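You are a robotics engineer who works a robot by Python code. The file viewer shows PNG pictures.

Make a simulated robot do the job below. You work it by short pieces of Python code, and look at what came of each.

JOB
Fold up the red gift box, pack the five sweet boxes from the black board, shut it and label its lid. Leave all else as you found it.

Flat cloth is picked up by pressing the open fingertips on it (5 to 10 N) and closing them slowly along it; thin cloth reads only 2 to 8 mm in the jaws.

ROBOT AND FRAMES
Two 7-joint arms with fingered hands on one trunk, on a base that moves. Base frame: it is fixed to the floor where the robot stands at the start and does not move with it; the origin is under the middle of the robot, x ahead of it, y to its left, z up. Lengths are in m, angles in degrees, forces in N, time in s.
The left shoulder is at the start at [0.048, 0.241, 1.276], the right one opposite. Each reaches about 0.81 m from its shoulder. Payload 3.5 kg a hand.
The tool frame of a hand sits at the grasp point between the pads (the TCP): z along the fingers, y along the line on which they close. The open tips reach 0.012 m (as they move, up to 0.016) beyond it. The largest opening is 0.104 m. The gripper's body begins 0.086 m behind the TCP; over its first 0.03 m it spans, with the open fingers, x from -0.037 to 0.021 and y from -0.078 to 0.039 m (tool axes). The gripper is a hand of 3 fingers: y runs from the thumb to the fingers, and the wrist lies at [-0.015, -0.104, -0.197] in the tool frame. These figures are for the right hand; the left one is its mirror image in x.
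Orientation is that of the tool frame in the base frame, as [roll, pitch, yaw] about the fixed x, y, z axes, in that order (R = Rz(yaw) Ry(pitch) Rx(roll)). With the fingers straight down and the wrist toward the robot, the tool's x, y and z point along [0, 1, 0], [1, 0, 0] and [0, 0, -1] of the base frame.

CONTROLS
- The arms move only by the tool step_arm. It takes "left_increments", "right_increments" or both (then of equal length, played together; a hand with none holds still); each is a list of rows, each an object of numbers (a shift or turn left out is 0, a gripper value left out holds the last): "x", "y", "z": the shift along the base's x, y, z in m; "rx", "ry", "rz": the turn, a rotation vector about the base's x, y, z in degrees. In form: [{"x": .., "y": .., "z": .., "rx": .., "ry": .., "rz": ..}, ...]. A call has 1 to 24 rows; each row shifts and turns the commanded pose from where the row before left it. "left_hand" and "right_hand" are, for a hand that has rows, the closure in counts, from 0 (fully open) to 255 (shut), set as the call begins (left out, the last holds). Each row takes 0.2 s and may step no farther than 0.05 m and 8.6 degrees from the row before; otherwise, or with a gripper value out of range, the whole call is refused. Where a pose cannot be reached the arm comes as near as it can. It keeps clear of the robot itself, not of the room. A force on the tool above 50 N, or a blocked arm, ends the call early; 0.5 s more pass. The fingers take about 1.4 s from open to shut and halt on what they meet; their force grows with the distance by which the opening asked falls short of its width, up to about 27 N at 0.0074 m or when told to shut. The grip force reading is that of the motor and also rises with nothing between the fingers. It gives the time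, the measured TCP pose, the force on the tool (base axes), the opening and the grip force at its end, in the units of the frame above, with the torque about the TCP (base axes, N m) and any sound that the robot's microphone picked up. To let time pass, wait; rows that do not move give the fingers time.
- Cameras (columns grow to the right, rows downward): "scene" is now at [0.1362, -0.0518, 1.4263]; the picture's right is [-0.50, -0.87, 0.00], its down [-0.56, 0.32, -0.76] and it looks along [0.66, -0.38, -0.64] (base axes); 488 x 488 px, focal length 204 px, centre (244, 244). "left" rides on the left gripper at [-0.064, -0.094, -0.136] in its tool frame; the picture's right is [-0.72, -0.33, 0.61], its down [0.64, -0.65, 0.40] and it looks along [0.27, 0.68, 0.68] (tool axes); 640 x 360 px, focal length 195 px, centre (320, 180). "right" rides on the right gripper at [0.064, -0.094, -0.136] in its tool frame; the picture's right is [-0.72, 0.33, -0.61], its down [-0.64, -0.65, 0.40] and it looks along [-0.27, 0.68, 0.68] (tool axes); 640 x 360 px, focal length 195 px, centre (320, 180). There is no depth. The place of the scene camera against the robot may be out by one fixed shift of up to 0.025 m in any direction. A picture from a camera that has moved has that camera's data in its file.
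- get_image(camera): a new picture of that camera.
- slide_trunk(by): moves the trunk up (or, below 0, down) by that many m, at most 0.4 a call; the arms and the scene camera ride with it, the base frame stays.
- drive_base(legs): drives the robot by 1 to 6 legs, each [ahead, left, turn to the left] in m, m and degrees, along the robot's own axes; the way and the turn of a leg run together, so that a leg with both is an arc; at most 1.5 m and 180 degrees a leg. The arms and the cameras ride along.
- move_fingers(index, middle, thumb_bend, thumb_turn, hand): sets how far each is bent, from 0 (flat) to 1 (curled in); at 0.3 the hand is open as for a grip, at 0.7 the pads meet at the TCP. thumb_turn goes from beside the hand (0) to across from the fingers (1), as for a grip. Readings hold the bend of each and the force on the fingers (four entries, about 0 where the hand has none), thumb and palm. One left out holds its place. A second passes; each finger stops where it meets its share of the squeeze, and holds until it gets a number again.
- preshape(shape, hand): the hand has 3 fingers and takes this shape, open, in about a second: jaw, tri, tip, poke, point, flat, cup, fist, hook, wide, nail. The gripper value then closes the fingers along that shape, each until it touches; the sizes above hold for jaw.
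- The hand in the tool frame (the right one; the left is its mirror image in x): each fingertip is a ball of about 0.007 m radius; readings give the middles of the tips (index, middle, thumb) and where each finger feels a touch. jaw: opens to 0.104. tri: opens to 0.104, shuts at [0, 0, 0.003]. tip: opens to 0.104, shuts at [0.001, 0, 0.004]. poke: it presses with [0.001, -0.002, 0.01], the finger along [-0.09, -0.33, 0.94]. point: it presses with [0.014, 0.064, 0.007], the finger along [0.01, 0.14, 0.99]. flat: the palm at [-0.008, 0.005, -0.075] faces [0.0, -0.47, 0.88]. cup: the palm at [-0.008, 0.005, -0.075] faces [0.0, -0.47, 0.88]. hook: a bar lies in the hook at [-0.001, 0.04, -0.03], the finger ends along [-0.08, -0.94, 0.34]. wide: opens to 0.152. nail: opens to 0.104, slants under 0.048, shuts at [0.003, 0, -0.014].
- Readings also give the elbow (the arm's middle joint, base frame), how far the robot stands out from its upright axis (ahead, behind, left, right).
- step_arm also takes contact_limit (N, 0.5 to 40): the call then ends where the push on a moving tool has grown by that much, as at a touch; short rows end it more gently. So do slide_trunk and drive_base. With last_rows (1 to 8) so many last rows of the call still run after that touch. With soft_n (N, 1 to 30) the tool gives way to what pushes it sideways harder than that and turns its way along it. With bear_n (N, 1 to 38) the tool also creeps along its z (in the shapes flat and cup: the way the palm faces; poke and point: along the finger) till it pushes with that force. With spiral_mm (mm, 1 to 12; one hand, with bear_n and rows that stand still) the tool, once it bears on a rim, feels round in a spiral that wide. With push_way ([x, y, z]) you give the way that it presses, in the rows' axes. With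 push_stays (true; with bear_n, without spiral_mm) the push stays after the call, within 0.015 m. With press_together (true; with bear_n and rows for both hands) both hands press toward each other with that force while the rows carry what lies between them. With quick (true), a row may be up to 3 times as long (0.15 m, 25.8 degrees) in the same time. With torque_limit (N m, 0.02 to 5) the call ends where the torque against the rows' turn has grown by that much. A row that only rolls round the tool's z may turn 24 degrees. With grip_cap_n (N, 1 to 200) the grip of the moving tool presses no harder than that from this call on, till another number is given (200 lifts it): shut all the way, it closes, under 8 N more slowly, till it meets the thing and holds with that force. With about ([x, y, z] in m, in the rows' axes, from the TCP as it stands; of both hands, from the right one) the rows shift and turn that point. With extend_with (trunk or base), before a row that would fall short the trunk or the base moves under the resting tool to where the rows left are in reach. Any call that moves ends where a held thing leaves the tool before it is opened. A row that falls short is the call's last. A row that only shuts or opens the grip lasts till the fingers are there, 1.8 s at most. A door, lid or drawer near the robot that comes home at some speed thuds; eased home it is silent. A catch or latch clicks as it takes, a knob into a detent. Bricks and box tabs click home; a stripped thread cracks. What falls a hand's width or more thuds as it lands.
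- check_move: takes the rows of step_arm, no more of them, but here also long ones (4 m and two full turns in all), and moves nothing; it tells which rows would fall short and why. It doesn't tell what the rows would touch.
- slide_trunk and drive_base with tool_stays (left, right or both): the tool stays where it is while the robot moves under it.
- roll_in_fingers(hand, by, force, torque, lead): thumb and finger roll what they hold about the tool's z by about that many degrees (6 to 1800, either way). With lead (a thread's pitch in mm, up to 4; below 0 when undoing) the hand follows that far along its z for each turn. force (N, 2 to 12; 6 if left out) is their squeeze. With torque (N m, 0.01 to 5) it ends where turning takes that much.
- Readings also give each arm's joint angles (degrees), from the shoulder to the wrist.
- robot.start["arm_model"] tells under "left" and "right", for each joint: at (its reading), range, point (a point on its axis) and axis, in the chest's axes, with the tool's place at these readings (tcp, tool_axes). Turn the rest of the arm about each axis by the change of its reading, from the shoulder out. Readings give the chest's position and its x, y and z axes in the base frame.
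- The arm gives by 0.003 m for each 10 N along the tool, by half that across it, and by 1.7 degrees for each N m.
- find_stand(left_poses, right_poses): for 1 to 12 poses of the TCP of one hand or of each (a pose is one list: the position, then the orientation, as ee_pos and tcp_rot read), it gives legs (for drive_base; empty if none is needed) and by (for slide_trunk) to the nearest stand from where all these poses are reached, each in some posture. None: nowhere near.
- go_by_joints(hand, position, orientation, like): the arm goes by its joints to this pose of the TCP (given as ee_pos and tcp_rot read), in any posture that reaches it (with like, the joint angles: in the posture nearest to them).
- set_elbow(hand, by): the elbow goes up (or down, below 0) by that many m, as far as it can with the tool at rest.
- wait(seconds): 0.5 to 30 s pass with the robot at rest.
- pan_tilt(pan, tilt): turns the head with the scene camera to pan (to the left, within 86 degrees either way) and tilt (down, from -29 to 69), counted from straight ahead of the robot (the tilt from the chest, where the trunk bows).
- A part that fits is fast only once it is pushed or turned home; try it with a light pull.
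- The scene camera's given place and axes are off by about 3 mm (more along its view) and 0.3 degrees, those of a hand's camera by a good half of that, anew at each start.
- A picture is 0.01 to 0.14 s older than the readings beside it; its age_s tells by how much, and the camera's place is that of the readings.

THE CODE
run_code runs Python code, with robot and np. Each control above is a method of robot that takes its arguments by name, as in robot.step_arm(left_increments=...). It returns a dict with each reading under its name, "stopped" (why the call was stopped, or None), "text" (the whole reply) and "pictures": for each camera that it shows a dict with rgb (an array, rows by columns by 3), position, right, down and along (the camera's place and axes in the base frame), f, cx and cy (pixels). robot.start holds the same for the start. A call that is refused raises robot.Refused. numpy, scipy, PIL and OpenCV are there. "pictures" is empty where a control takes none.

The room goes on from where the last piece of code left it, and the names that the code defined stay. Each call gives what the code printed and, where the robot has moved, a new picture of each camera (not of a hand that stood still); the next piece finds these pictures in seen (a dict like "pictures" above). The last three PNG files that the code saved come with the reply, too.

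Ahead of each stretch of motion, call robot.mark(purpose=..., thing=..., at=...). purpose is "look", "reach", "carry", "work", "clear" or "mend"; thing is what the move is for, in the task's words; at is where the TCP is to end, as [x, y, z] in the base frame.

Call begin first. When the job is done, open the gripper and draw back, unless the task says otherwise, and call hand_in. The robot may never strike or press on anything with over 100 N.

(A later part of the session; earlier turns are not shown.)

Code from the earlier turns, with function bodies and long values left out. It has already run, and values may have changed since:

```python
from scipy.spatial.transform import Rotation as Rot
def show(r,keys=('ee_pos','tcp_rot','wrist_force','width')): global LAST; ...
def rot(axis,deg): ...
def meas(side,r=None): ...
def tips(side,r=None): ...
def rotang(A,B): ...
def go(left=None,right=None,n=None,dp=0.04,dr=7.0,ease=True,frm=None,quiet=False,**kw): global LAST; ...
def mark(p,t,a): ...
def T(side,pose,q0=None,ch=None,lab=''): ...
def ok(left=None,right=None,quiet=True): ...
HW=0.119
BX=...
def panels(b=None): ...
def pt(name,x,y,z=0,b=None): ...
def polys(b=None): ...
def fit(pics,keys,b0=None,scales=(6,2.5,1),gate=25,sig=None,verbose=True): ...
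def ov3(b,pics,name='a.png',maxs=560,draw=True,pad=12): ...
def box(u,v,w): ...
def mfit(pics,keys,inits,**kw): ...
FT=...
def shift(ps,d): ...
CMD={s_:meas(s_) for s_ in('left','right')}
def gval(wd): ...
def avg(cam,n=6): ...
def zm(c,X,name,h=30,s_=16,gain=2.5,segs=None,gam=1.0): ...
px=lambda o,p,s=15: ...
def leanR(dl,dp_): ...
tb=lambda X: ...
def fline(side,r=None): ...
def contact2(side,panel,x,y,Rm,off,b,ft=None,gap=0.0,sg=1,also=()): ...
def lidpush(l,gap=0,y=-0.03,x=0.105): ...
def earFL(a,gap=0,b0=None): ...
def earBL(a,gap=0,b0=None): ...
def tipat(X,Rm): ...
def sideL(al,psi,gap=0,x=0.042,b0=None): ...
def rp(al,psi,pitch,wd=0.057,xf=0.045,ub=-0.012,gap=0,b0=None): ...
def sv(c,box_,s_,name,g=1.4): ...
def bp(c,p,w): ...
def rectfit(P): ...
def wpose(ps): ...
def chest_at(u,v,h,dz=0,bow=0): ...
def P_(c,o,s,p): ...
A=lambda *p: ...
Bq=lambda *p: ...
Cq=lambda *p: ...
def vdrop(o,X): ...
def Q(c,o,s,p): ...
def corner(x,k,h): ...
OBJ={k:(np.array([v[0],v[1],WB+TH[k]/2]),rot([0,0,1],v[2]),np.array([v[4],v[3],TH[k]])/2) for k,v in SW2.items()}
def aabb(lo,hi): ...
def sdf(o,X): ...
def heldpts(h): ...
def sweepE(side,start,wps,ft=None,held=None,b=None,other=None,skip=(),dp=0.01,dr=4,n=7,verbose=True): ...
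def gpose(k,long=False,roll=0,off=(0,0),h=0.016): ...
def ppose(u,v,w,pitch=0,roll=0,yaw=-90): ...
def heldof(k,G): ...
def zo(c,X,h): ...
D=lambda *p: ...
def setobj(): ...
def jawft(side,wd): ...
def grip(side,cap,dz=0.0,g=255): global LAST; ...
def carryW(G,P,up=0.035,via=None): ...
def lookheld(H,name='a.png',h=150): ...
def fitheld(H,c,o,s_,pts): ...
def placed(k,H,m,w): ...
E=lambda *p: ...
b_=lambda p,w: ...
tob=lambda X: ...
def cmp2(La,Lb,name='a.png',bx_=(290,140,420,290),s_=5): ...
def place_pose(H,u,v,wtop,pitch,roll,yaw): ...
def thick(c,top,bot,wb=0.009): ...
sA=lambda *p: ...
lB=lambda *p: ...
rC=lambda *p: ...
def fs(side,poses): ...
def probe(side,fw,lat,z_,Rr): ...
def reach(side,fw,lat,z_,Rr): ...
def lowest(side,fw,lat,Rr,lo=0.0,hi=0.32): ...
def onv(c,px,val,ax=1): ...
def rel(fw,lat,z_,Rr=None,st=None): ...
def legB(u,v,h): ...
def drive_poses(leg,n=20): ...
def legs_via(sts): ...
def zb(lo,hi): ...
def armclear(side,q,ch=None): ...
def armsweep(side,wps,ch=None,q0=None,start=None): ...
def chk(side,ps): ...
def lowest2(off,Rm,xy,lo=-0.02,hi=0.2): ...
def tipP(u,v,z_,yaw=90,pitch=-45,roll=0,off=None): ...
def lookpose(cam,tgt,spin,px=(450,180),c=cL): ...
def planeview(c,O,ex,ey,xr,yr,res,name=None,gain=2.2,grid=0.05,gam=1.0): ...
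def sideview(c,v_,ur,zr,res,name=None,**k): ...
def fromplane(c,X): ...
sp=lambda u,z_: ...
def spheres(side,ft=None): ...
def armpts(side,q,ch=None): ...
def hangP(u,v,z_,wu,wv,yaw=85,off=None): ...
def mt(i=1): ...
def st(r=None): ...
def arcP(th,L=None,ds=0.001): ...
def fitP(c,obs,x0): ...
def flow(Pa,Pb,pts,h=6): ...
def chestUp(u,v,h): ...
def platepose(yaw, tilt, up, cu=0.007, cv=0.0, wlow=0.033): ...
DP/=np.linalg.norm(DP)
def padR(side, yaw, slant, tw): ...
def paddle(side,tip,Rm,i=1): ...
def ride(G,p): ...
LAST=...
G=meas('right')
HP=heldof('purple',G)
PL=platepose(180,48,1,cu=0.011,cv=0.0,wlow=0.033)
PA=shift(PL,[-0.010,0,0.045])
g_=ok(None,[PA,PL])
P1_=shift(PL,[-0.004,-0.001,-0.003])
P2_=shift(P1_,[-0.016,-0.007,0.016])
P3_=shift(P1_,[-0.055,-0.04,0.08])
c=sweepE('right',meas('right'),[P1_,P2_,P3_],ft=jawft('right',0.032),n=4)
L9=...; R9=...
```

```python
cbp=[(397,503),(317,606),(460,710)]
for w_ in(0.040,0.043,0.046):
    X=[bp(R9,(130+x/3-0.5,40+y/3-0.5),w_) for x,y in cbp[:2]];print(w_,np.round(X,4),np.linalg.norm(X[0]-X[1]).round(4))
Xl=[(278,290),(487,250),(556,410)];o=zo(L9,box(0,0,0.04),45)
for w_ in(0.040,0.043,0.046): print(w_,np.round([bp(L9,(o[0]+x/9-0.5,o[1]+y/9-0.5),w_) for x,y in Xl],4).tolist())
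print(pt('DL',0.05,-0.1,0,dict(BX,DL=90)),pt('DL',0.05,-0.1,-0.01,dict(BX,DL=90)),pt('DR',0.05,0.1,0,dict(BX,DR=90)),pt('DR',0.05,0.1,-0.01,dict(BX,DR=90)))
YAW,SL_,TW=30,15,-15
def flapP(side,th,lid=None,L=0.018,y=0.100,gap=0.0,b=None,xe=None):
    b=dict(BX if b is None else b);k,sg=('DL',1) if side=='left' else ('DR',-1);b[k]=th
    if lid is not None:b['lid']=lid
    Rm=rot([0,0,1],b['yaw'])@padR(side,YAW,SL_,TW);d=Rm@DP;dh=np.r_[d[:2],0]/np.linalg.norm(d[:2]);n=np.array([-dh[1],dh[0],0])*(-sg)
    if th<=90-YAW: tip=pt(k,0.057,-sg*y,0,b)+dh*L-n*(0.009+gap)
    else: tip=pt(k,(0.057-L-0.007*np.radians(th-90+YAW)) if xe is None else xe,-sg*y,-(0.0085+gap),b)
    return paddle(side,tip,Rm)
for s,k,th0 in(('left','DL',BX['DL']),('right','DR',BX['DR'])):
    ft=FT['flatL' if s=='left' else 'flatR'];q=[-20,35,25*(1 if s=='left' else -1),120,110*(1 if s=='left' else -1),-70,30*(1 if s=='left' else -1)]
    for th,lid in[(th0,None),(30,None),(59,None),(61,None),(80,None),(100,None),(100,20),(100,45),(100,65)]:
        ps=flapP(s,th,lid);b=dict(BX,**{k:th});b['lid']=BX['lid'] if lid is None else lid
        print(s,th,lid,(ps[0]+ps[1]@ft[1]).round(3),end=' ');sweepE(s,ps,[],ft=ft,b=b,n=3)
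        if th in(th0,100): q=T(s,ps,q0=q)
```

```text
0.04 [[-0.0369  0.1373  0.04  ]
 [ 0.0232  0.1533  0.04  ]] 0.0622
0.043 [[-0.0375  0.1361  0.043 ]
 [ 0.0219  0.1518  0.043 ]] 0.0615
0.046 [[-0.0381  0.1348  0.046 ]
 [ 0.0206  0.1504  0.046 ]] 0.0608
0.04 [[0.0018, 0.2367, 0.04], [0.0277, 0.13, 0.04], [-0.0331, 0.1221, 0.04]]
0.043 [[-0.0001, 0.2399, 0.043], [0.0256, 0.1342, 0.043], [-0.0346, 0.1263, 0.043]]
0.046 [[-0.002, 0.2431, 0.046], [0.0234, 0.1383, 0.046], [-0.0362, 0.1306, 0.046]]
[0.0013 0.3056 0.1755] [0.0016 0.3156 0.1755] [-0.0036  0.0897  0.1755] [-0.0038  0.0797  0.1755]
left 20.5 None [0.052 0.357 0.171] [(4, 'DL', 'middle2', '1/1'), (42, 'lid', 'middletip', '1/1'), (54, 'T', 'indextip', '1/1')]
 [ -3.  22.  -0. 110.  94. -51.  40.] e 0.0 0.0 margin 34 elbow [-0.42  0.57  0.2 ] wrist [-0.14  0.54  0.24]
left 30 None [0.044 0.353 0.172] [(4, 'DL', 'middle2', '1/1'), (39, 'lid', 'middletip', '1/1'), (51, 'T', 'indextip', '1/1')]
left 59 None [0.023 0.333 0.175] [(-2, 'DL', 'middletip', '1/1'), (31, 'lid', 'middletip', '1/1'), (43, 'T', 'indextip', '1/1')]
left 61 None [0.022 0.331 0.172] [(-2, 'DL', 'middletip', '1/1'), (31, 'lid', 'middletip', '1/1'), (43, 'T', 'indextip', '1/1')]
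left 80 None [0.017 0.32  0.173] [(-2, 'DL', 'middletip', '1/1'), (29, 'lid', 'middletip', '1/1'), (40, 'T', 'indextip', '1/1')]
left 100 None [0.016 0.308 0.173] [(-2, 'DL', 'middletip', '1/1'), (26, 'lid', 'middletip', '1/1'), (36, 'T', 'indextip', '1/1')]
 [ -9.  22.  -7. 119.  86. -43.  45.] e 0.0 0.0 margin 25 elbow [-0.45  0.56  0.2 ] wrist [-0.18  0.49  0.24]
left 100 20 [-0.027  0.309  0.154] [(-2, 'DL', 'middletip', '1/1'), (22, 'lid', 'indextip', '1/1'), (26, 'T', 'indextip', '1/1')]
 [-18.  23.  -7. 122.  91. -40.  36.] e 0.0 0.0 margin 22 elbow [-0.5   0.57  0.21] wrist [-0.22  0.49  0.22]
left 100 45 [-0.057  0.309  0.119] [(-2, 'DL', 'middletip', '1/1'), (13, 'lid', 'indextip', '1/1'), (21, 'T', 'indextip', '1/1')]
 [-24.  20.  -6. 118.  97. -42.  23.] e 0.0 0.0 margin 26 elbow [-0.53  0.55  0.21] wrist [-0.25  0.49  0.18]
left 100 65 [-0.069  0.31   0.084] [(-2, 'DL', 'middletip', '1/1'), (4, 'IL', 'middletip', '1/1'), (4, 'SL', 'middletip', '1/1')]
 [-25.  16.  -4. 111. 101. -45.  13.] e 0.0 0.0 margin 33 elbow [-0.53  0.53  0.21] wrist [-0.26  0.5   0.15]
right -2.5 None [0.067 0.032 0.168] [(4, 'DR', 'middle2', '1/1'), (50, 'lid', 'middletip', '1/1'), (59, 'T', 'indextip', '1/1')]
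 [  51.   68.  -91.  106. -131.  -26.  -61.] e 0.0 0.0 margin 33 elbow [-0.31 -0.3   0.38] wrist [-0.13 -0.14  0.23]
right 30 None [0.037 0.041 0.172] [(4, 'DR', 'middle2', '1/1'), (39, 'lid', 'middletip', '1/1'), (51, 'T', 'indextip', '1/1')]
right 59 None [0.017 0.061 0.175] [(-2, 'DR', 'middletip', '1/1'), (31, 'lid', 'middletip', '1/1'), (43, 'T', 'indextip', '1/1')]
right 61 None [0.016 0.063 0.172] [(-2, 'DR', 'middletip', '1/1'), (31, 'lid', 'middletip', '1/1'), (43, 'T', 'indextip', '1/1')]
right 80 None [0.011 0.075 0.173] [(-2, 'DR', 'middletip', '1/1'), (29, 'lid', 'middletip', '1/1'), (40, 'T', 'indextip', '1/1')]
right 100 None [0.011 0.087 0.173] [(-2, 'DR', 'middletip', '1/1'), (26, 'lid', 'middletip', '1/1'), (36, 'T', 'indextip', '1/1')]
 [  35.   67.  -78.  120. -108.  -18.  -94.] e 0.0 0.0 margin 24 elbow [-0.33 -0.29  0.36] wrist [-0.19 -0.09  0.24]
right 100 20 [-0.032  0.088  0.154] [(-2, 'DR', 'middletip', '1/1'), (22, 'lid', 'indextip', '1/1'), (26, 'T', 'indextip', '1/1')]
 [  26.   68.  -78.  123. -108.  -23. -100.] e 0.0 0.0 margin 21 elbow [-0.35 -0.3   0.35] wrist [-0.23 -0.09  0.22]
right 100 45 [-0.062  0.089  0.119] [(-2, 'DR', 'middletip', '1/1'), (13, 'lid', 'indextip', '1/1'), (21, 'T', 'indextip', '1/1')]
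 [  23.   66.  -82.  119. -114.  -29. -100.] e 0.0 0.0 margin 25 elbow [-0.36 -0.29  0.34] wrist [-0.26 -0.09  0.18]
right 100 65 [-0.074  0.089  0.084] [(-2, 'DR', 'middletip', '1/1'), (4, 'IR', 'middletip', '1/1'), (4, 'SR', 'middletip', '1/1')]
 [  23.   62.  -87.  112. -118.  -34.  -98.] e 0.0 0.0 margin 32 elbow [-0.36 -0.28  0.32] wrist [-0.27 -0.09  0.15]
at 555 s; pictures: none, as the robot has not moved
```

```python
OBJ['purple']=(np.array([-0.018,0.192,0.0372]),rot([0,0,1],15),np.array([0.030,0.0505,0.0058]))
DP=np.array([0,0.747,0.665]);DP/=np.linalg.norm(DP);NP_=np.array([0,-DP[2],DP[1]])
YAW,SL_,TW=30,15,-18
for s,k,th0 in(('left','DL',BX['DL']),('right','DR',BX['DR'])):
    ft=FT['flatL' if s=='left' else 'flatR']
    for th,lid in[(th0,None),(59,None),(100,None),(100,45),(100,65)]:
        ps=flapP(s,th,lid);b=dict(BX,**{k:th});b['lid']=BX['lid'] if lid is None else lid
        print(s,th,lid,np.round(ps[0]+np.array(ft)@ps[1].T,3).tolist(),end=' ');sweepE(s,ps,[],ft=ft,b=b,n=3)
RR=flapP('right',BX['DR'])[1]
RPRE=paddle('right',[0.02,-0.02,0.175],RR)
print(rotang(meas('right')[1],RR))
armsweep('right',[RPRE]);sweepE('right',meas('right'),[RPRE]);print(ok(None,[RPRE],quiet=False))
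```

```text
left 20.5 None [[0.051, 0.36, 0.195], [0.052, 0.357, 0.171], [0.021, 0.38, 0.235]] [(0, 'DL', 'middle2', '1/1'), (42, 'lid', 'middletip', '1/1'), (52, 'T', 'indextip', '1/1')]
left 59 None [[0.021, 0.337, 0.199], [0.023, 0.333, 0.175], [-0.008, 0.357, 0.239]] [(-2, 'DL', 'middletip', '1/1'), (31, 'lid', 'middletip', '1/1'), (42, 'T', 'indextip', '1/1')]
left 100 None [[0.014, 0.311, 0.197], [0.016, 0.308, 0.173], [-0.015, 0.331, 0.237]] [(-2, 'DL', 'middletip', '1/1'), (26, 'lid', 'middletip', '1/1'), (35, 'T', 'indextip', '1/1')]
left 100 45 [[-0.059, 0.313, 0.143], [-0.057, 0.309, 0.119], [-0.089, 0.333, 0.183]] [(-2, 'DL', 'middletip', '1/1'), (12, 'lid', 'indextip', '1/1'), (20, 'T', 'indextip', '1/1')]
left 100 65 [[-0.071, 0.313, 0.108], [-0.069, 0.31, 0.084], [-0.1, 0.333, 0.148]] [(-2, 'DL', 'indextip', '1/1'), (4, 'IL', 'middletip', '1/1'), (4, 'SL', 'middletip', '1/1')]
right -2.5 None [[0.065, 0.029, 0.192], [0.067, 0.032, 0.168], [0.035, 0.01, 0.232]] [(1, 'DR', 'middle2', '1/1'), (50, 'lid', 'middletip', '1/1'), (57, 'T', 'indextip', '1/1')]
right 59 None [[0.015, 0.058, 0.199], [0.017, 0.061, 0.175], [-0.016, 0.039, 0.239]] [(-2, 'DR', 'middletip', '1/1'), (31, 'lid', 'middletip', '1/1'), (42, 'T', 'indextip', '1/1')]
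right 100 None [[0.009, 0.083, 0.197], [0.011, 0.087, 0.173], [-0.021, 0.065, 0.237]] [(-2, 'DR', 'middletip', '1/1'), (26, 'lid', 'middletip', '1/1'), (35, 'T', 'indextip', '1/1')]
right 100 45 [[-0.064, 0.085, 0.143], [-0.062, 0.089, 0.119], [-0.095, 0.066, 0.183]] [(-2, 'DR', 'middletip', '1/1'), (12, 'lid', 'indextip', '1/1'), (20, 'T', 'indextip', '1/1')]
right 100 65 [[-0.076, 0.085, 0.108], [-0.074, 0.089, 0.084], [-0.106, 0.067, 0.148]] [(-2, 'DR', 'indextip', '1/1'), (4, 'IR', 'middletip', '1/1'), (4, 'SR', 'middletip', '1/1')]
118.34543654246595
right arm [(195, 'T', 25), (218, 'lid', 25), (222, 'DR', 25)] q end [  40.   79.  -86.  124.  -89.  -26. -104.] emax 0.0056
[(61, 'F', 'indextip', '1/31'), (64, 'SR', 'middle2', '8/31'), (65, 'IR', 'middle2', '8/31'), (66, 'OR', 'middle2', '9/31'), (70, 'FR', 'middle2', '8/31'), (86, 'DR', 'middle2', '31/31'), (102, 'BR', 'indextip', '6/31')]
['right hand would fall short: row 5 (row 5: joint 4 at its end (1 is at the shoulder); short by 0.008 m and 6.0 degrees; another posture of the arm reaches the last pose; with extend_with the robot looks for a place from which the rows are in reach)', 'right fingertips at the last pose, as now bent (base frame): [[0.518, -0.347, 1.021], [0.513, -0.345, 1.005], [0.474, -0.341, 1.034]]']
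False
at 555 s; pictures: scene
```

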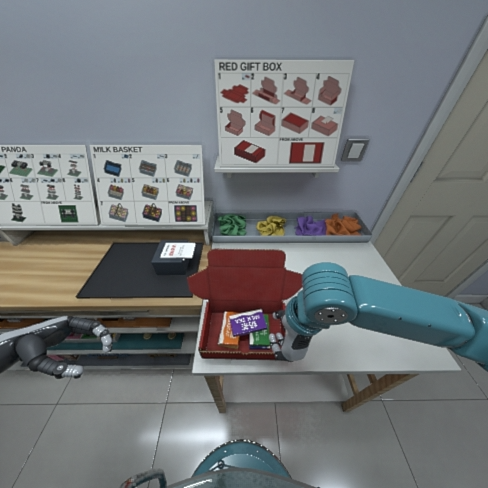

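```python
TW=-28
for s,k,th0 in(('left','DL',BX['DL']),):
    ft=FT['flatL' if s=='left' else 'flatR']
    for th,lid in[(th0,None),(100,None),(100,65)]:
        ps=flapP(s,th,lid);b=dict(BX,**{k:th});b['lid']=BX['lid'] if lid is None else lid
        print(s,th,lid,np.round(ps[0]+np.array(ft)@ps[1].T,3).tolist(),end=' ');sweepE(s,ps,[],ft=ft,b=b,n=6)
RR=flapP('right',BX['DR'])[1];RPRE=paddle('right',[0.03,-0.015,0.172],RR)
G=meas('right');Rmid=Rot.from_rotvec(0.45*Rot.from_matrix(RR@G[1].T).as_rotvec()).as_matrix()@G[1]
for mp in([-0.04,0.0,0.14],[-0.02,-0.02,0.13],[-0.03,-0.05,0.13]):
    M1=(np.array(mp),Rmid);armsweep('right',[M1,RPRE]);c=sweepE('right',G,[M1,RPRE],n=3);g_=ok(None,[M1,RPRE]);print(mp,g_)
    if g_ and c>25: break
RL=flapP('left',BX['DL'])[1];LPRE=paddle('left',[0.01,0.405,0.178],RL)
print(ok([LPRE],None),sweepE('left',meas('left'),[LPRE],n=3),sweepE('left',LPRE,[],ft=FT['flatL'],n=3),sweepE('right',RPRE,[],ft=FT['flatR'],n=3))
```

```text
left 20.5 None [[0.052, 0.364, 0.194], [0.052, 0.357, 0.171], [0.025, 0.388, 0.234]] [(0, 'DL', 'middle2', '1/1'), (42, 'lid', 'middletip', '1/1'), (55, 'T', 'indextip', '1/1'), (100, 'OL', 'middletip', '1/1'), (100, 'SL', 'middletip', '1/1'), (102, 'B', 'middletip', '1/1')]
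left 100 None [[0.016, 0.315, 0.197], [0.016, 0.308, 0.173], [-0.011, 0.339, 0.236]] [(-2, 'DL', 'middletip', '1/1'), (26, 'lid', 'middletip', '1/1'), (34, 'T', 'indextip', '1/1'), (92, 'SL', 'middletip', '1/1'), (93, 'IL', 'middletip', '1/1'), (94, 'OL', 'middletip', '1/1')]
left 100 65 [[-0.069, 0.317, 0.108], [-0.069, 0.31, 0.084], [-0.096, 0.341, 0.147]] [(-2, 'DL', 'middletip', '1/1'), (4, 'IL', 'middletip', '1/1'), (4, 'SL', 'middletip', '1/1'), (5, 'OL', 'middle2', '1/1'), (8, 'lid', 'indextip', '1/1'), (9, 'FL', 'middle2', '1/1')]
right arm [(190, 'T', 25), (212, 'lid', 25), (216, 'DR', 25)] q end [ 35.  77. -78. 122. -89. -26. -95.] emax 0.0
[(43, 'SR', 'middle2', '7/30'), (44, 'OR', 'middle2', '7/30'), (46, 'IR', 'middle2', '7/30')]
[-0.04, 0.0, 0.14] True
[(77, 'DL', 'middle2', '16/16'), (117, 'lid', 'middletip', '16/16'), (119, 'T', 'indextip', '16/16')]
[(43, 'DL', 'middletip', '1/1'), (100, 'lid', 'middletip', '1/1'), (109, 'T', 'middletip', '1/1')]
[(40, 'DR', 'middletip', '1/1'), (95, 'lid', 'middletip', '1/1'), (105, 'T', 'middletip', '1/1')]
True 77 43 40
at 555 s; pictures: scene
```

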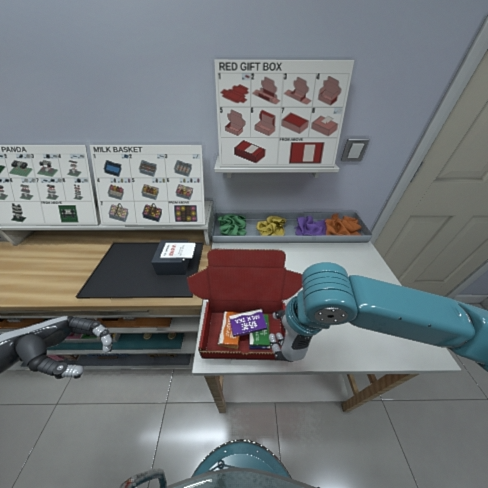

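```python
mark('reach','dust flaps of the red gift box',RPRE[0])
go([LPRE],[M1,RPRE],dp=0.035,dr=7.5)
if not LAST['stopped']:
    for s in('left','right'):
        r=robot.preshape(shape='flat',hand=s);LAST=r
    show(LAST);print(LAST['left_fingertips'],LAST['right_fingertips'],LAST['left_bend'],LAST['right_bend'])
    PX={k:avg(k,6) for k in('scene','left','right')}
    b=fit(PX,['u','v','yaw','F','B','lid','DL','DR','T']);ov3(b,PX,'a.png',maxs=620)
```

```text
>> left joints allow a turn about the tool's z of: [60.0, -160.0]
  >> right joints allow a turn about the tool's z of: [20.0, -150.0]
  >> stops so far: 1, the hardest at 79 N
left err mm [-0.9  1.6  0.3] deg 0.4
right err mm [ 0.   0.4 -0.8] deg 0.2
t 559.6 stopped: None
L B [-0.0711  0.3733  0.2427] z [ 0.28 -0.95  0.16] y [ 0.85  0.17 -0.5 ] F [-0.  -0.3  0.2] w 0.0394 ff [0.1, 0.0, 0.0, 0.0, 0.0, 0.0] q [-18.  17.   8. 127.  78. -45.  64.]
R B [-0.0485  0.0223  0.2356] z [0.33 0.93 0.16] y [ 0.84 -0.21 -0.5 ] F [ 0.9 -0.3  0. ] w 0.0301 ff [0.1, 0.0, 0.0, 0.0, 0.1, 0.0] q [ 26.  76. -67. 122. -89. -23. -96.]
t 561.4 stopped: None
L B [-0.071   0.3733  0.2427] z [ 0.28 -0.95  0.16] y [ 0.85  0.17 -0.49] F [0.3 0.4 0.2] w 0.0 ff [0.1, 0.0, 0.0, 0.0, 0.0, 0.0] q [-18.  17.   8. 127.  78. -45.  64.]
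R B [-0.0484  0.0223  0.2357] z [0.33 0.93 0.17] y [ 0.84 -0.21 -0.5 ] F [-0.8 -0.5  0. ] w 0.0957 ff [0.0, 0.0, 0.0, 0.0, 0.1, 0.1] q [ 26.  76. -67. 122. -89. -23. -96.]
[[-0.0124, 0.0958, -0.0239], [0.0106, 0.1065, -0.0192], [-0.0408, 0.0574, -0.0471]] [[0.0111, 0.0934, -0.0209], [-0.0111, 0.0993, -0.0121], [0.0486, 0.052, -0.0459]] [0.0, 0.0, 0.32, 0.0] [0.03, 0.05, 0.33, 0.13]
{'u': -0.039, 'v': 0.1981, 'yaw': -1.3, 'F': 86.8, 'B': 86.6, 'lid': -5.3, 'DL': 20.9, 'DR': -1.9, 'T': 1.0} inl [0.78, 0.7, 0.68] cost 627.3
at 561 s; pictures: scene, right, left, a.png
```

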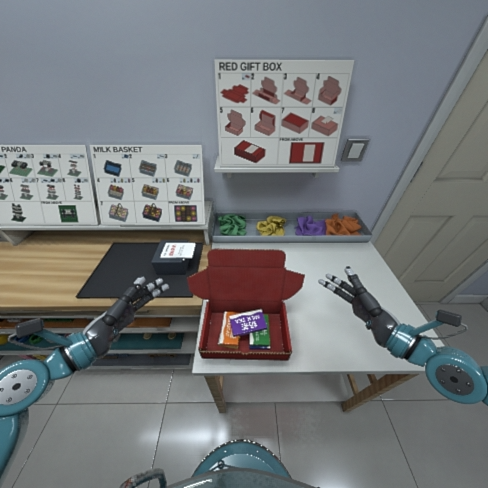

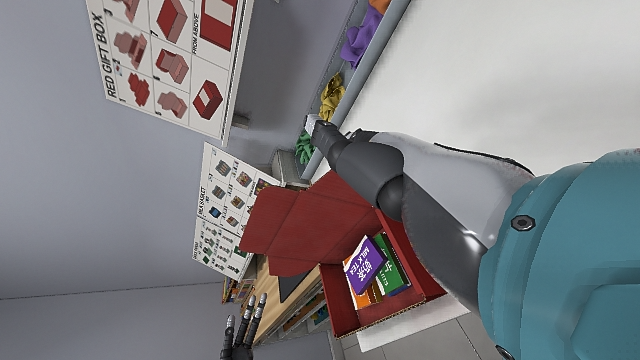

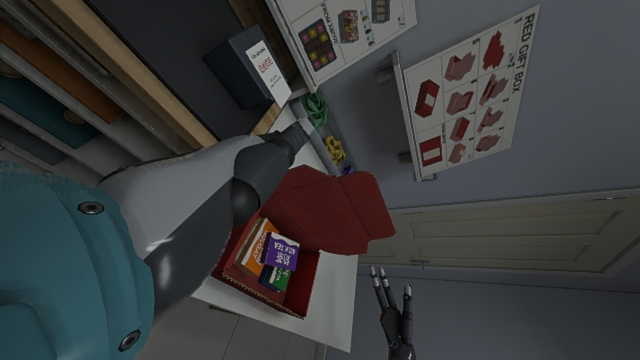

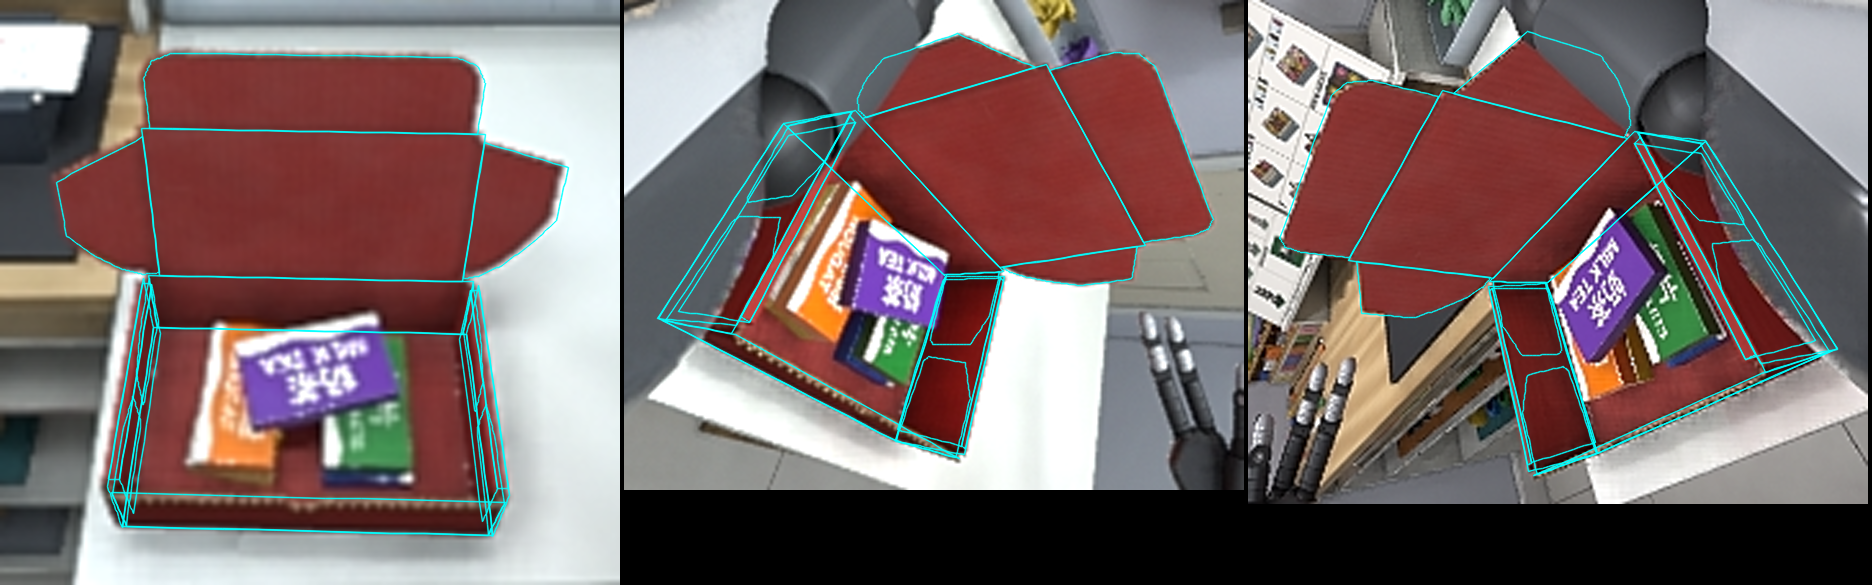

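```python
BX.update({k:b[k] for k in['u','v','yaw','F','B','lid','DL','DR','T']})
FT['flatL']=LAST['left_fingertips'];FT['flatR']=(np.array(FT['flatL'])*[-1,1,1]).tolist()
WP={}
for s,k,m in(('left','DL',1),('right','DR',-1)):
    c0=flapP(s,BX[k]);ft=FT['flatL' if s=='left' else 'flatR']
    app=[shift(c0,[0.012,m*0.016,0]),shift(c0,[0.012,m*0.001,0])]
    sweepE(s,CMD[s],app,ft=ft,n=3)
    WP[s]=(app,[flapP(s,t) for t in np.linspace(BX[k],58,7)])
print(ok(WP['left'][0]+WP['left'][1],WP['right'][0]+WP['right'][1]))
mark('reach','dust flaps of the red gift box',WP['right'][0][-1][0])
go(WP['left'][0],WP['right'][0],n=6,quiet=True);print(LAST['stopped'],LAST['left_fingertips'],LAST['right_fingertips'],LAST['left_finger forces'],LAST['right_finger forces'])
if not LAST['stopped']:
    mark('work','dust flaps of the red gift box',WP['right'][1][-1][0])
    go(WP['left'][1],WP['right'][1],n=10)
    print(tips('left')[1],tips('right')[1])
    PX={k:avg(k,4) for k in('scene','left','right')}
    b=fit(PX,['u','v','yaw','lid','DL','DR'],dict(BX,DL=58,DR=58));ov3(b,PX,'a.png',maxs=620)
```

```text
[(5, 'DL', 'middle1', '9/9'), (45, 'lid', 'middletip', '9/9'), (57, 'T', 'middletip', '9/9')]
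[(5, 'DR', 'middle1', '9/9'), (56, 'lid', 'middletip', '9/9'), (67, 'T', 'middletip', '9/9')]
True
  >> left joints allow a turn about the tool's z of: [20.0, -170.0]
  >> right joints allow a turn about the tool's z of: [360.0, -160.0]
  >> stops so far: 1, the hardest at 79 N
None [[-0.0124, 0.0958, -0.0239], [0.0106, 0.1065, -0.0192], [-0.0408, 0.0574, -0.0471]] [[0.0113, 0.094, -0.0214], [-0.0097, 0.1061, -0.0193], [0.0414, 0.0559, -0.0473]] [0.1, 0.0, 0.0, 0.0, 0.0, 0.0] [0.0, 0.0, 0.0, 0.0, 0.0, 0.0]
  >> left joints allow a turn about the tool's z of: [20.0, -170.0]
  >> right joints allow a turn about the tool's z of: [360.0, -150.0]
  >> stops so far: 1, the hardest at 79 N
left err mm [-1.2  4.7  0.4] deg 0.6
right err mm [ 1.   0.  -0.8] deg 0.8
t 565.6 stopped: None
L B [-0.0568  0.3053  0.2406] z [ 0.29 -0.94  0.16] y [ 0.85  0.18 -0.49] F [-0.9  3.6  0.5] w 0.0 ff [0.0, 2.8, 0.1, 0.1, 0.0, 0.0] q [-14.  14.  -5. 128.  59. -39.  74.]
R B [-0.0592  0.0965  0.2394] z [0.34 0.93 0.16] y [ 0.84 -0.22 -0.5 ] F [ 0.1 -2.9 -0.9] w 0.0 ff [0.0, 3.9, 0.0, 0.0, 0.0, 0.0] q [  31.   66.  -75.  129.  -58.  -29. -133.]
[0.0243 0.3409 0.1756] [0.0188 0.0553 0.1732]
{'u': -0.0442, 'v': 0.2264, 'yaw': -8.7, 'lid': -0.1, 'DL': 106.2, 'DR': 7.2} inl [0.78, 0.57, 0.56] cost 728.3
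at 566 s; pictures: scene, right, left, a.png
```

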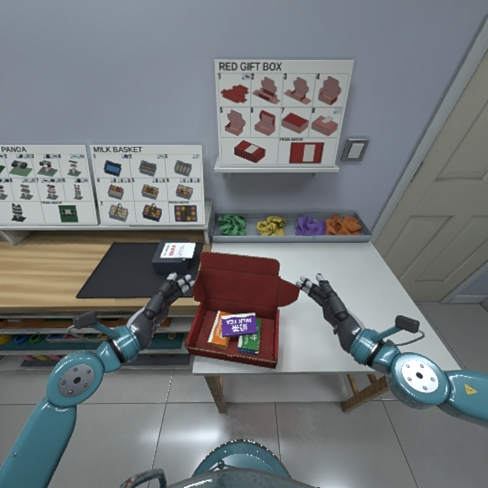

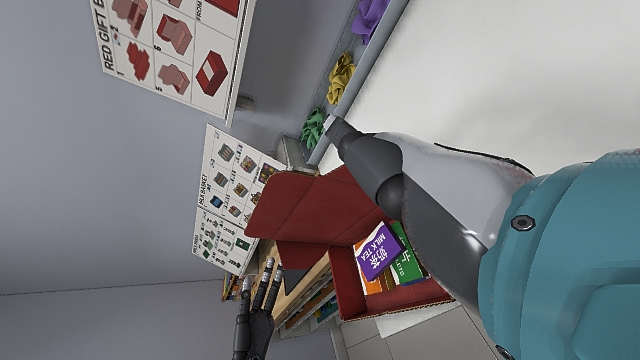

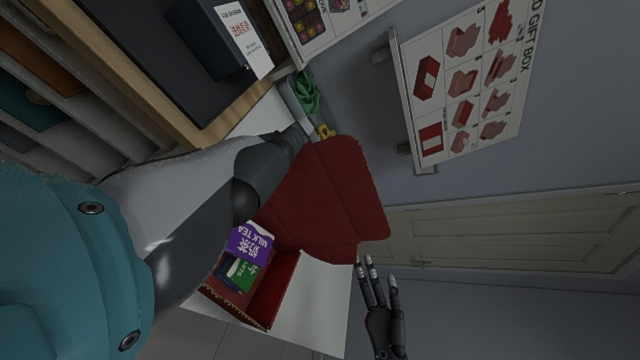

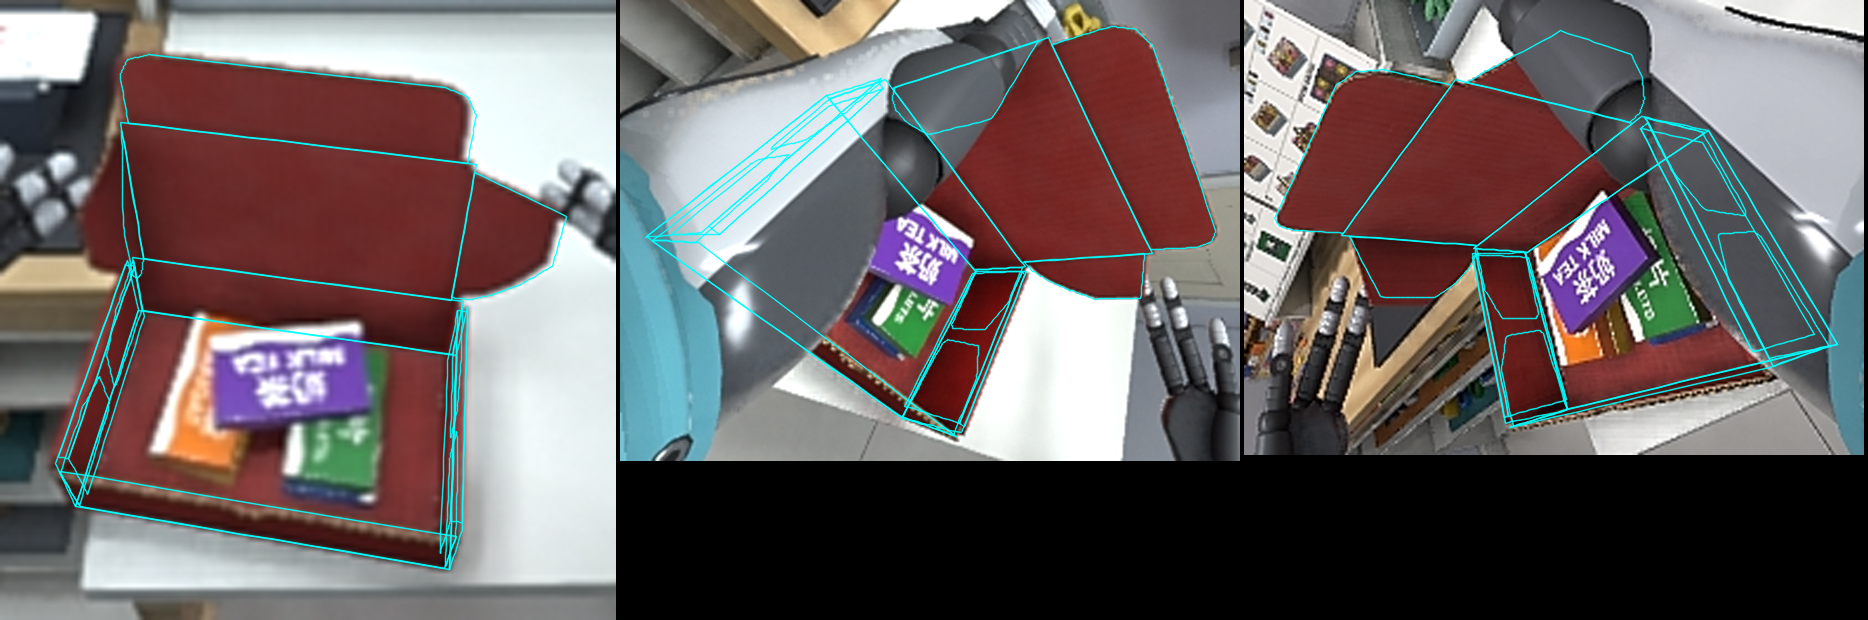

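```python
PX={k:avg(k,8) for k in('scene','left','right')}
b=mfit(PX,['u','v','yaw','B','lid','DL','DR','T','F'],[dict(u=-0.044,v=0.226,yaw=-8.7,lid=0,DL=d,DR=7) for d in(60,75,90)])
ov3(b,PX,'a.png',maxs=620);ov3(b,PX,'b.png',maxs=620,draw=False)
for s,k in(('left','DL'),('right','DR')):
    M=np.linalg.inv(panels(b)[k][0]);print(s,[(M@np.r_[t,1])[:3].round(4) for t in tips(s)],LAST.get(s+'_touch'),LAST[s+'_fingertips'])
    if s+'_touch' in LAST:
        p,Rm=meas(s);print([(M@np.r_[p+Rm@np.array(t),1])[:3].round(4) for t in LAST[s+'_touch']])
print(LAST['left_wrist_torque'],LAST['right_wrist_torque']);print(polys(b)['base'].round(3))
```

```text
{'u': -0.0443, 'v': 0.2264, 'yaw': -8.7, 'B': 86.3, 'lid': 0.5, 'DL': 106.3, 'DR': 7.4, 'T': -0.1, 'F': 85.2} [1537, 1439, 1438]
{'u': -0.0443, 'v': 0.2264, 'yaw': -8.7, 'B': 86.3, 'lid': 0.5, 'DL': 106.5, 'DR': 7.4, 'T': -0.1, 'F': 85.2} [1539, 1440, 1438]
{'u': -0.0443, 'v': 0.2264, 'yaw': -8.7, 'B': 86.3, 'lid': 0.5, 'DL': 106.7, 'DR': 7.3, 'T': -0.1, 'F': 85.2} [1540, 1438, 1438]
left [array([ 0.0251, -0.1293, -0.0311]), array([ 0.0237, -0.105 , -0.0231]), array([ 0.0507, -0.1672, -0.0581])] [None, [0.0131, 0.1042, -0.0166], None] [[-0.0124, 0.0958, -0.0239], [0.0101, 0.1075, -0.0203], [-0.0408, 0.0574, -0.0471]]
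Traceback (most recent call last):
  File "code285", line 7, in <module>
    p,Rm=meas(s);print([(M@np.r_[p+Rm@np.array(t),1])[:3].round(4) for t in LAST[s+'_touch']])
                                   ~~^~~~~~~~~~~~
ValueError: matmul: Input operand 1 does not have enough dimensions (has 0, gufunc core with signature (n?,k),(k,m?)->(n?,m?) requires 1)
at 566 s; pictures: a.png, b.png
```

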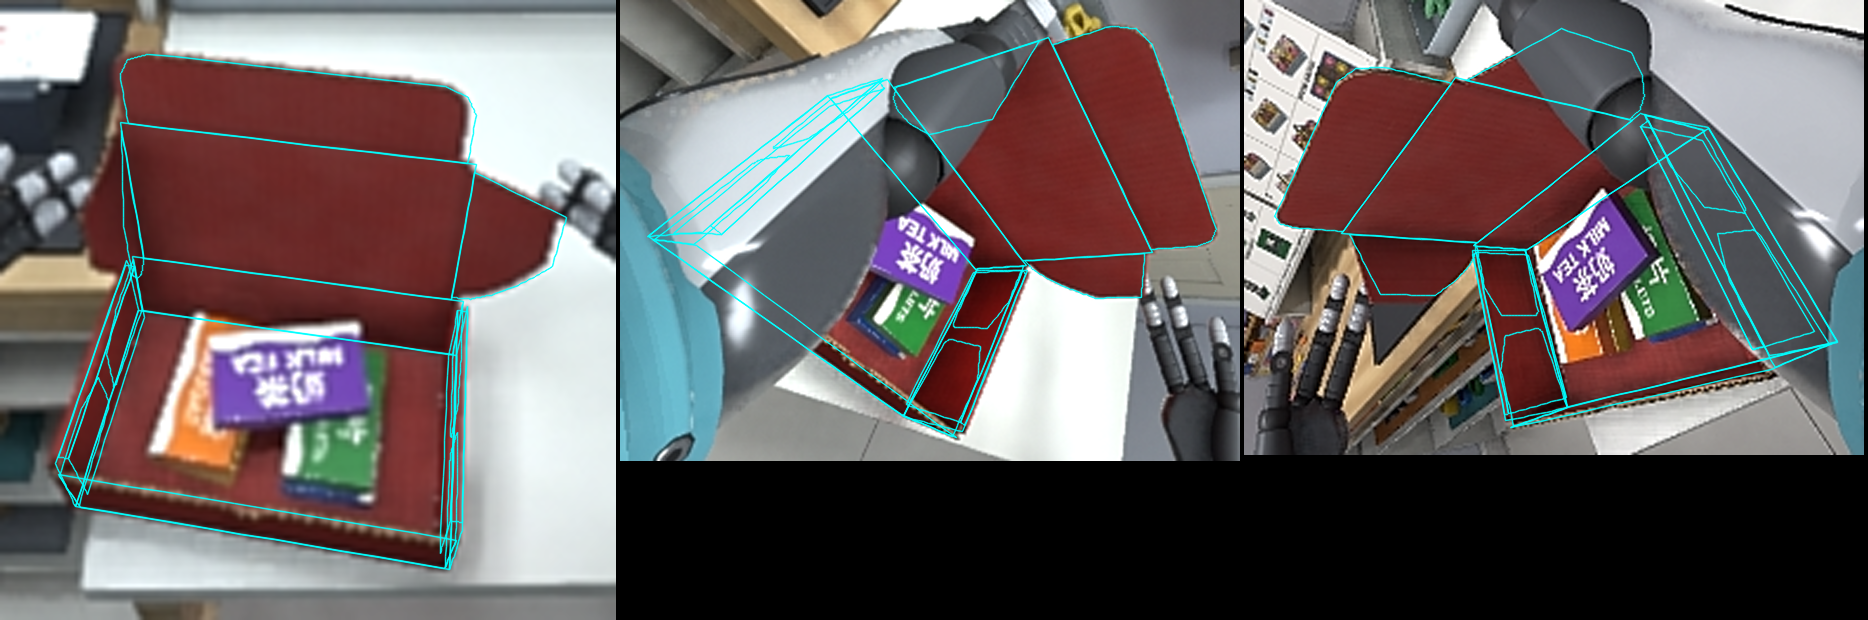

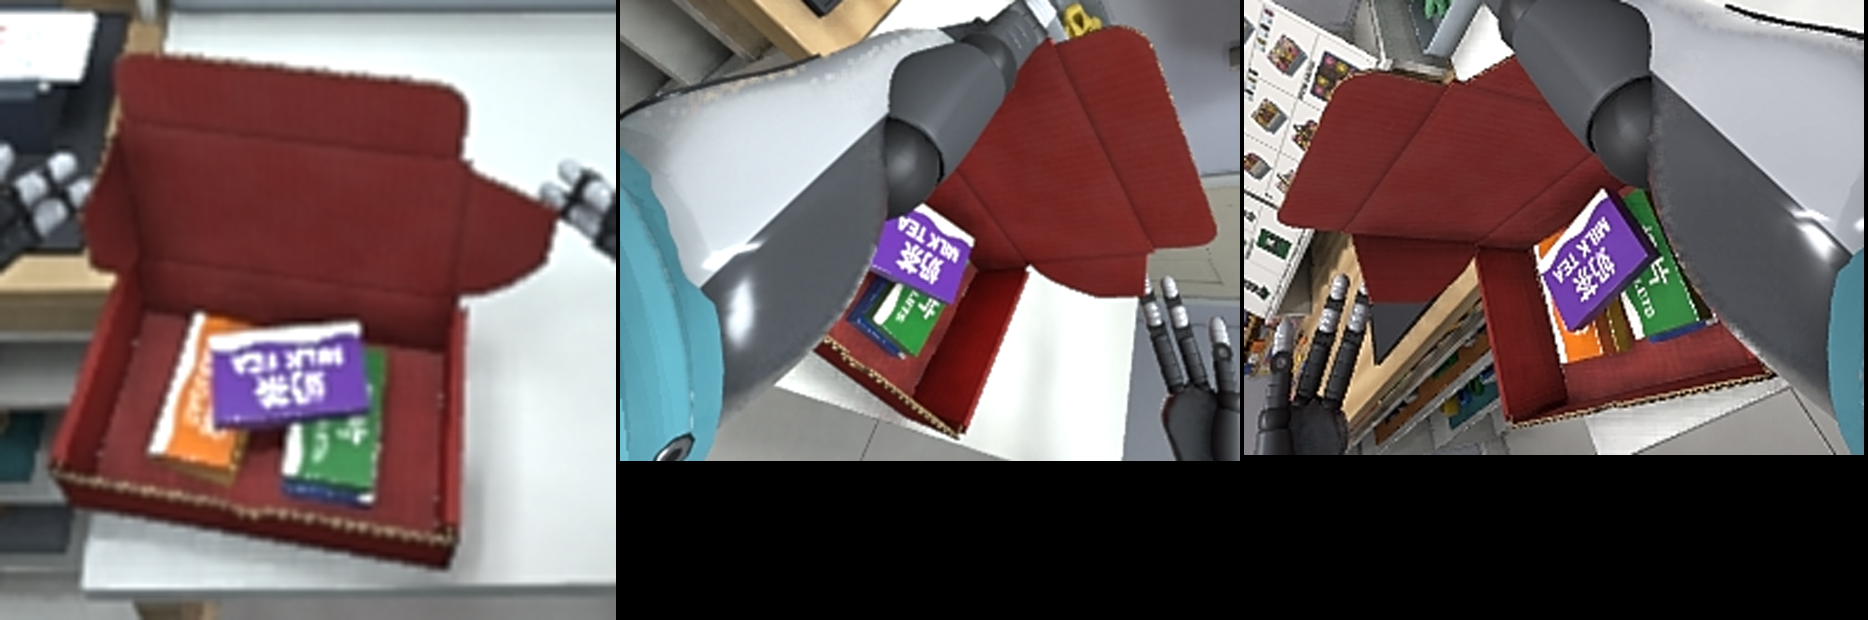

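```python
BX.update({k:b[k] for k in['u','v','yaw','B','lid','DR','T','F']});BX['DL']=77
for s,k in(('left','DL'),('right','DR')):
    M=np.linalg.inv(panels(BX)[k][0]);print(s,[(M@np.r_[t,1])[:3].round(4) for t in tips(s)])
print(polys(BX)['base'].round(3))
RL=meas('left')[1];RR=meas('right')[1];RL=CMD['left'][1];RR=CMD['right'][1]
def tipP(side,k,x_,y_,b,gap=0.0,Rm=None):
    sg=1 if k=='DL' else -1
    return paddle(side,pt(k,x_,-sg*y_,-(0.0085+gap),b),CMD[side][1] if Rm is None else Rm)
Lw=[tipP('left','DL',0.033+0.007*np.radians(77-t),0.105,dict(BX,DL=t,lid=-2)) for t in(65,52,40,32)]
wallL=lambda b,gap=0.0,uu=-0.045,ww=0.048:(panels(b)['base'][0]@[uu,HW+0.0015+0.007+gap,ww-0.0037,1])[:3]
t0=Lw[-1][0]+RL@FT['flatL'][1];print(t0,wallL(BX))
Lw+=[paddle('left',t0+[-0.015,0.026,-0.008],RL),paddle('left',[-0.04,0.395,0.11],RL),paddle('left',wallL(BX,0.007),RL)]
b1=dict(BX,DL=42,lid=-2,DR=0)
sweepE('left',Lw[3],Lw[4:],ft=FT['flatL'],b=b1,n=5);armsweep('left',Lw)
c0=flapP('right',0,b=b1,L=0.020);c0=paddle('right',c0[0]+c0[1]@FT['flatR'][1],c0[1])
Rw=[shift(CMD['right'],[0,-0.003,0]),shift(CMD['right'],[0.006,-0.016,0]),shift(c0,[0.006,-0.012,0]),shift(c0,[0.008,-0.004,0])]
sweepE('right',Rw[1],Rw[2:],ft=FT['flatR'],b=b1,n=3);print(tips('right')[1],Rw[-1][0]+Rw[-1][1]@FT['flatR'][1])
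print(ok(Lw,Rw))
```

```text
left [array([ 0.0371, -0.1293, -0.0148]), array([ 0.032 , -0.105 , -0.0085]), array([ 0.0727, -0.1672, -0.0257])]
right [array([ 0.0533,  0.1305, -0.0129]), array([ 0.0502,  0.1048, -0.015 ]), array([0.085 , 0.1696, 0.0092])]
[[-0.131  0.119  0.004]
 [ 0.007  0.098  0.004]
 [ 0.043  0.334  0.004]
 [-0.095  0.355  0.004]]
[0.048  0.3592 0.1749] [-0.0696  0.3593  0.048 ]
[(-5, 'DL', 'middle2', '1/21'), (5, 'OL', 'middletip', '21/21'), (8, 'FL', 'middletip', '21/21'), (13, 'IL', 'middletip', '21/21'), (15, 'SL', 'indextip', '21/21')]
left arm [(191, 'F', 25), (191, 'OL', 25), (193, 'SL', 25)] q end [-31.  11.   0. 110. 103. -37.  17.] emax 0.0
[(1, 'DR', 'middle2', '1/5'), (53, 'lid', 'middletip', '1/5'), (64, 'T', 'middletip', '1/5')]
[0.0188 0.0553 0.1732] [0.0437 0.0456 0.1686]
True
at 566 s; pictures: scene
```

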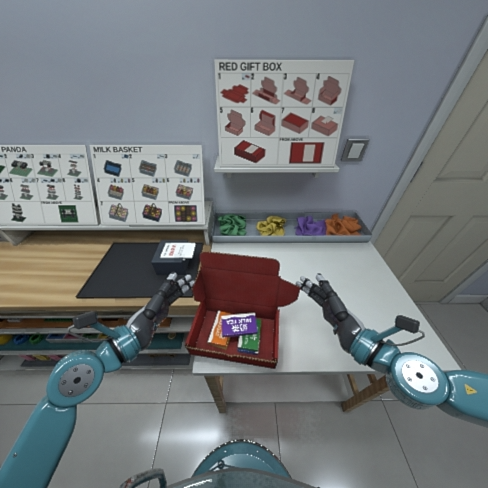

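```python
bl=dict(BX,lid=-1)
Lw=[tipP('left','DL',0.032+0.007*np.radians(77-t),0.105,dict(bl,DL=t)) for t in(68,58)]
e=lambda t:pt('DL',0.057,-0.105,0,dict(bl,DL=t))
Lw+=[shift(Lw[1],e(48)-e(58)),shift(Lw[1],e(38)-e(58)+[0,0.002,0])]
t0=Lw[-1][0]+RL@FT['flatL'][1];print(t0)
Lw+=[paddle('left',t0+[-0.012,0.02,-0.008],RL),paddle('left',[-0.04,0.39,0.11],RL),paddle('left',wallL(BX,0.008),RL)]
for j,t in enumerate((68,58,48,42)): sweepE('left',Lw[j],[],ft=FT['flatL'],b=dict(bl,DL=t),n=1)
c=sweepE('left',Lw[3],Lw[4:],ft=FT['flatL'],b=dict(bl,DL=42),n=5)
if c>=0:
    mark('mend','red gift box',Lw[-1][0])
    go(Lw[:4],None,n=5,quiet=True);print(LAST['stopped'],LAST['left_finger forces'],LAST['right_finger forces'])
    go(Lw[4:],None,n=7)
    PX={k:avg(k,5) for k in('scene','left','right')}
    b=fit(PX,['u','v','yaw','lid','DL','DR'],dict(BX,DL=42,DR=0));ov3(b,PX,'a.png',maxs=620)
```

```text
[0.0484 0.3641 0.1746]
[(-2, 'DL', 'middletip', '1/1')]
[(-6, 'DL', 'middle2', '1/1')]
[(-5, 'DL', 'middle2', '1/1')]
[(0, 'DL', 'middle2', '1/1')]
[(0, 'DL', 'middle2', '1/21'), (6, 'OL', 'middletip', '21/21'), (9, 'FL', 'middletip', '21/21'), (14, 'IL', 'middletip', '21/21'), (15, 'SL', 'middletip', '19/21')]
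  >> left joints allow a turn about the tool's z of: [10.0, -160.0]
  >> stops so far: 1, the hardest at 79 N
None [0.0, 0.1, 0.0, 0.0, 0.0, 0.0] [0.0, 1.0, 0.0, 0.0, 0.0, 0.0]
  >> left joints allow a turn about the tool's z of: [30.0, -190.0]
  >> stops so far: 1, the hardest at 79 N
left err mm [-1.9  2.8 -0.1] deg 0.3
t 569.8 stopped: None
L B [-0.151   0.3368  0.1128] z [ 0.28 -0.95  0.16] y [ 0.85  0.17 -0.5 ] F [-0.  -0.2 -0.4] w 0.0 ff [0.0, 0.0, 0.0, 0.1, 0.1, 0.1] q [-31.  13.  -1. 110. 106. -36.  17.]
R B [-0.0587  0.0977  0.2408] z [0.33 0.93 0.16] y [ 0.84 -0.21 -0.49] F [ 0.3 -1.   0. ] w 0.0 ff [0.1, 0.9, 0.0, 0.1, 0.0, 0.0] q [  31.   66.  -74.  129.  -58.  -28. -132.]
{'u': -0.0449, 'v': 0.2304, 'yaw': -9.6, 'lid': 1.9, 'DL': 43.0, 'DR': 3.2} inl [0.77, 0.44, 0.59] cost 804.4
at 570 s; pictures: scene, left, a.png
```

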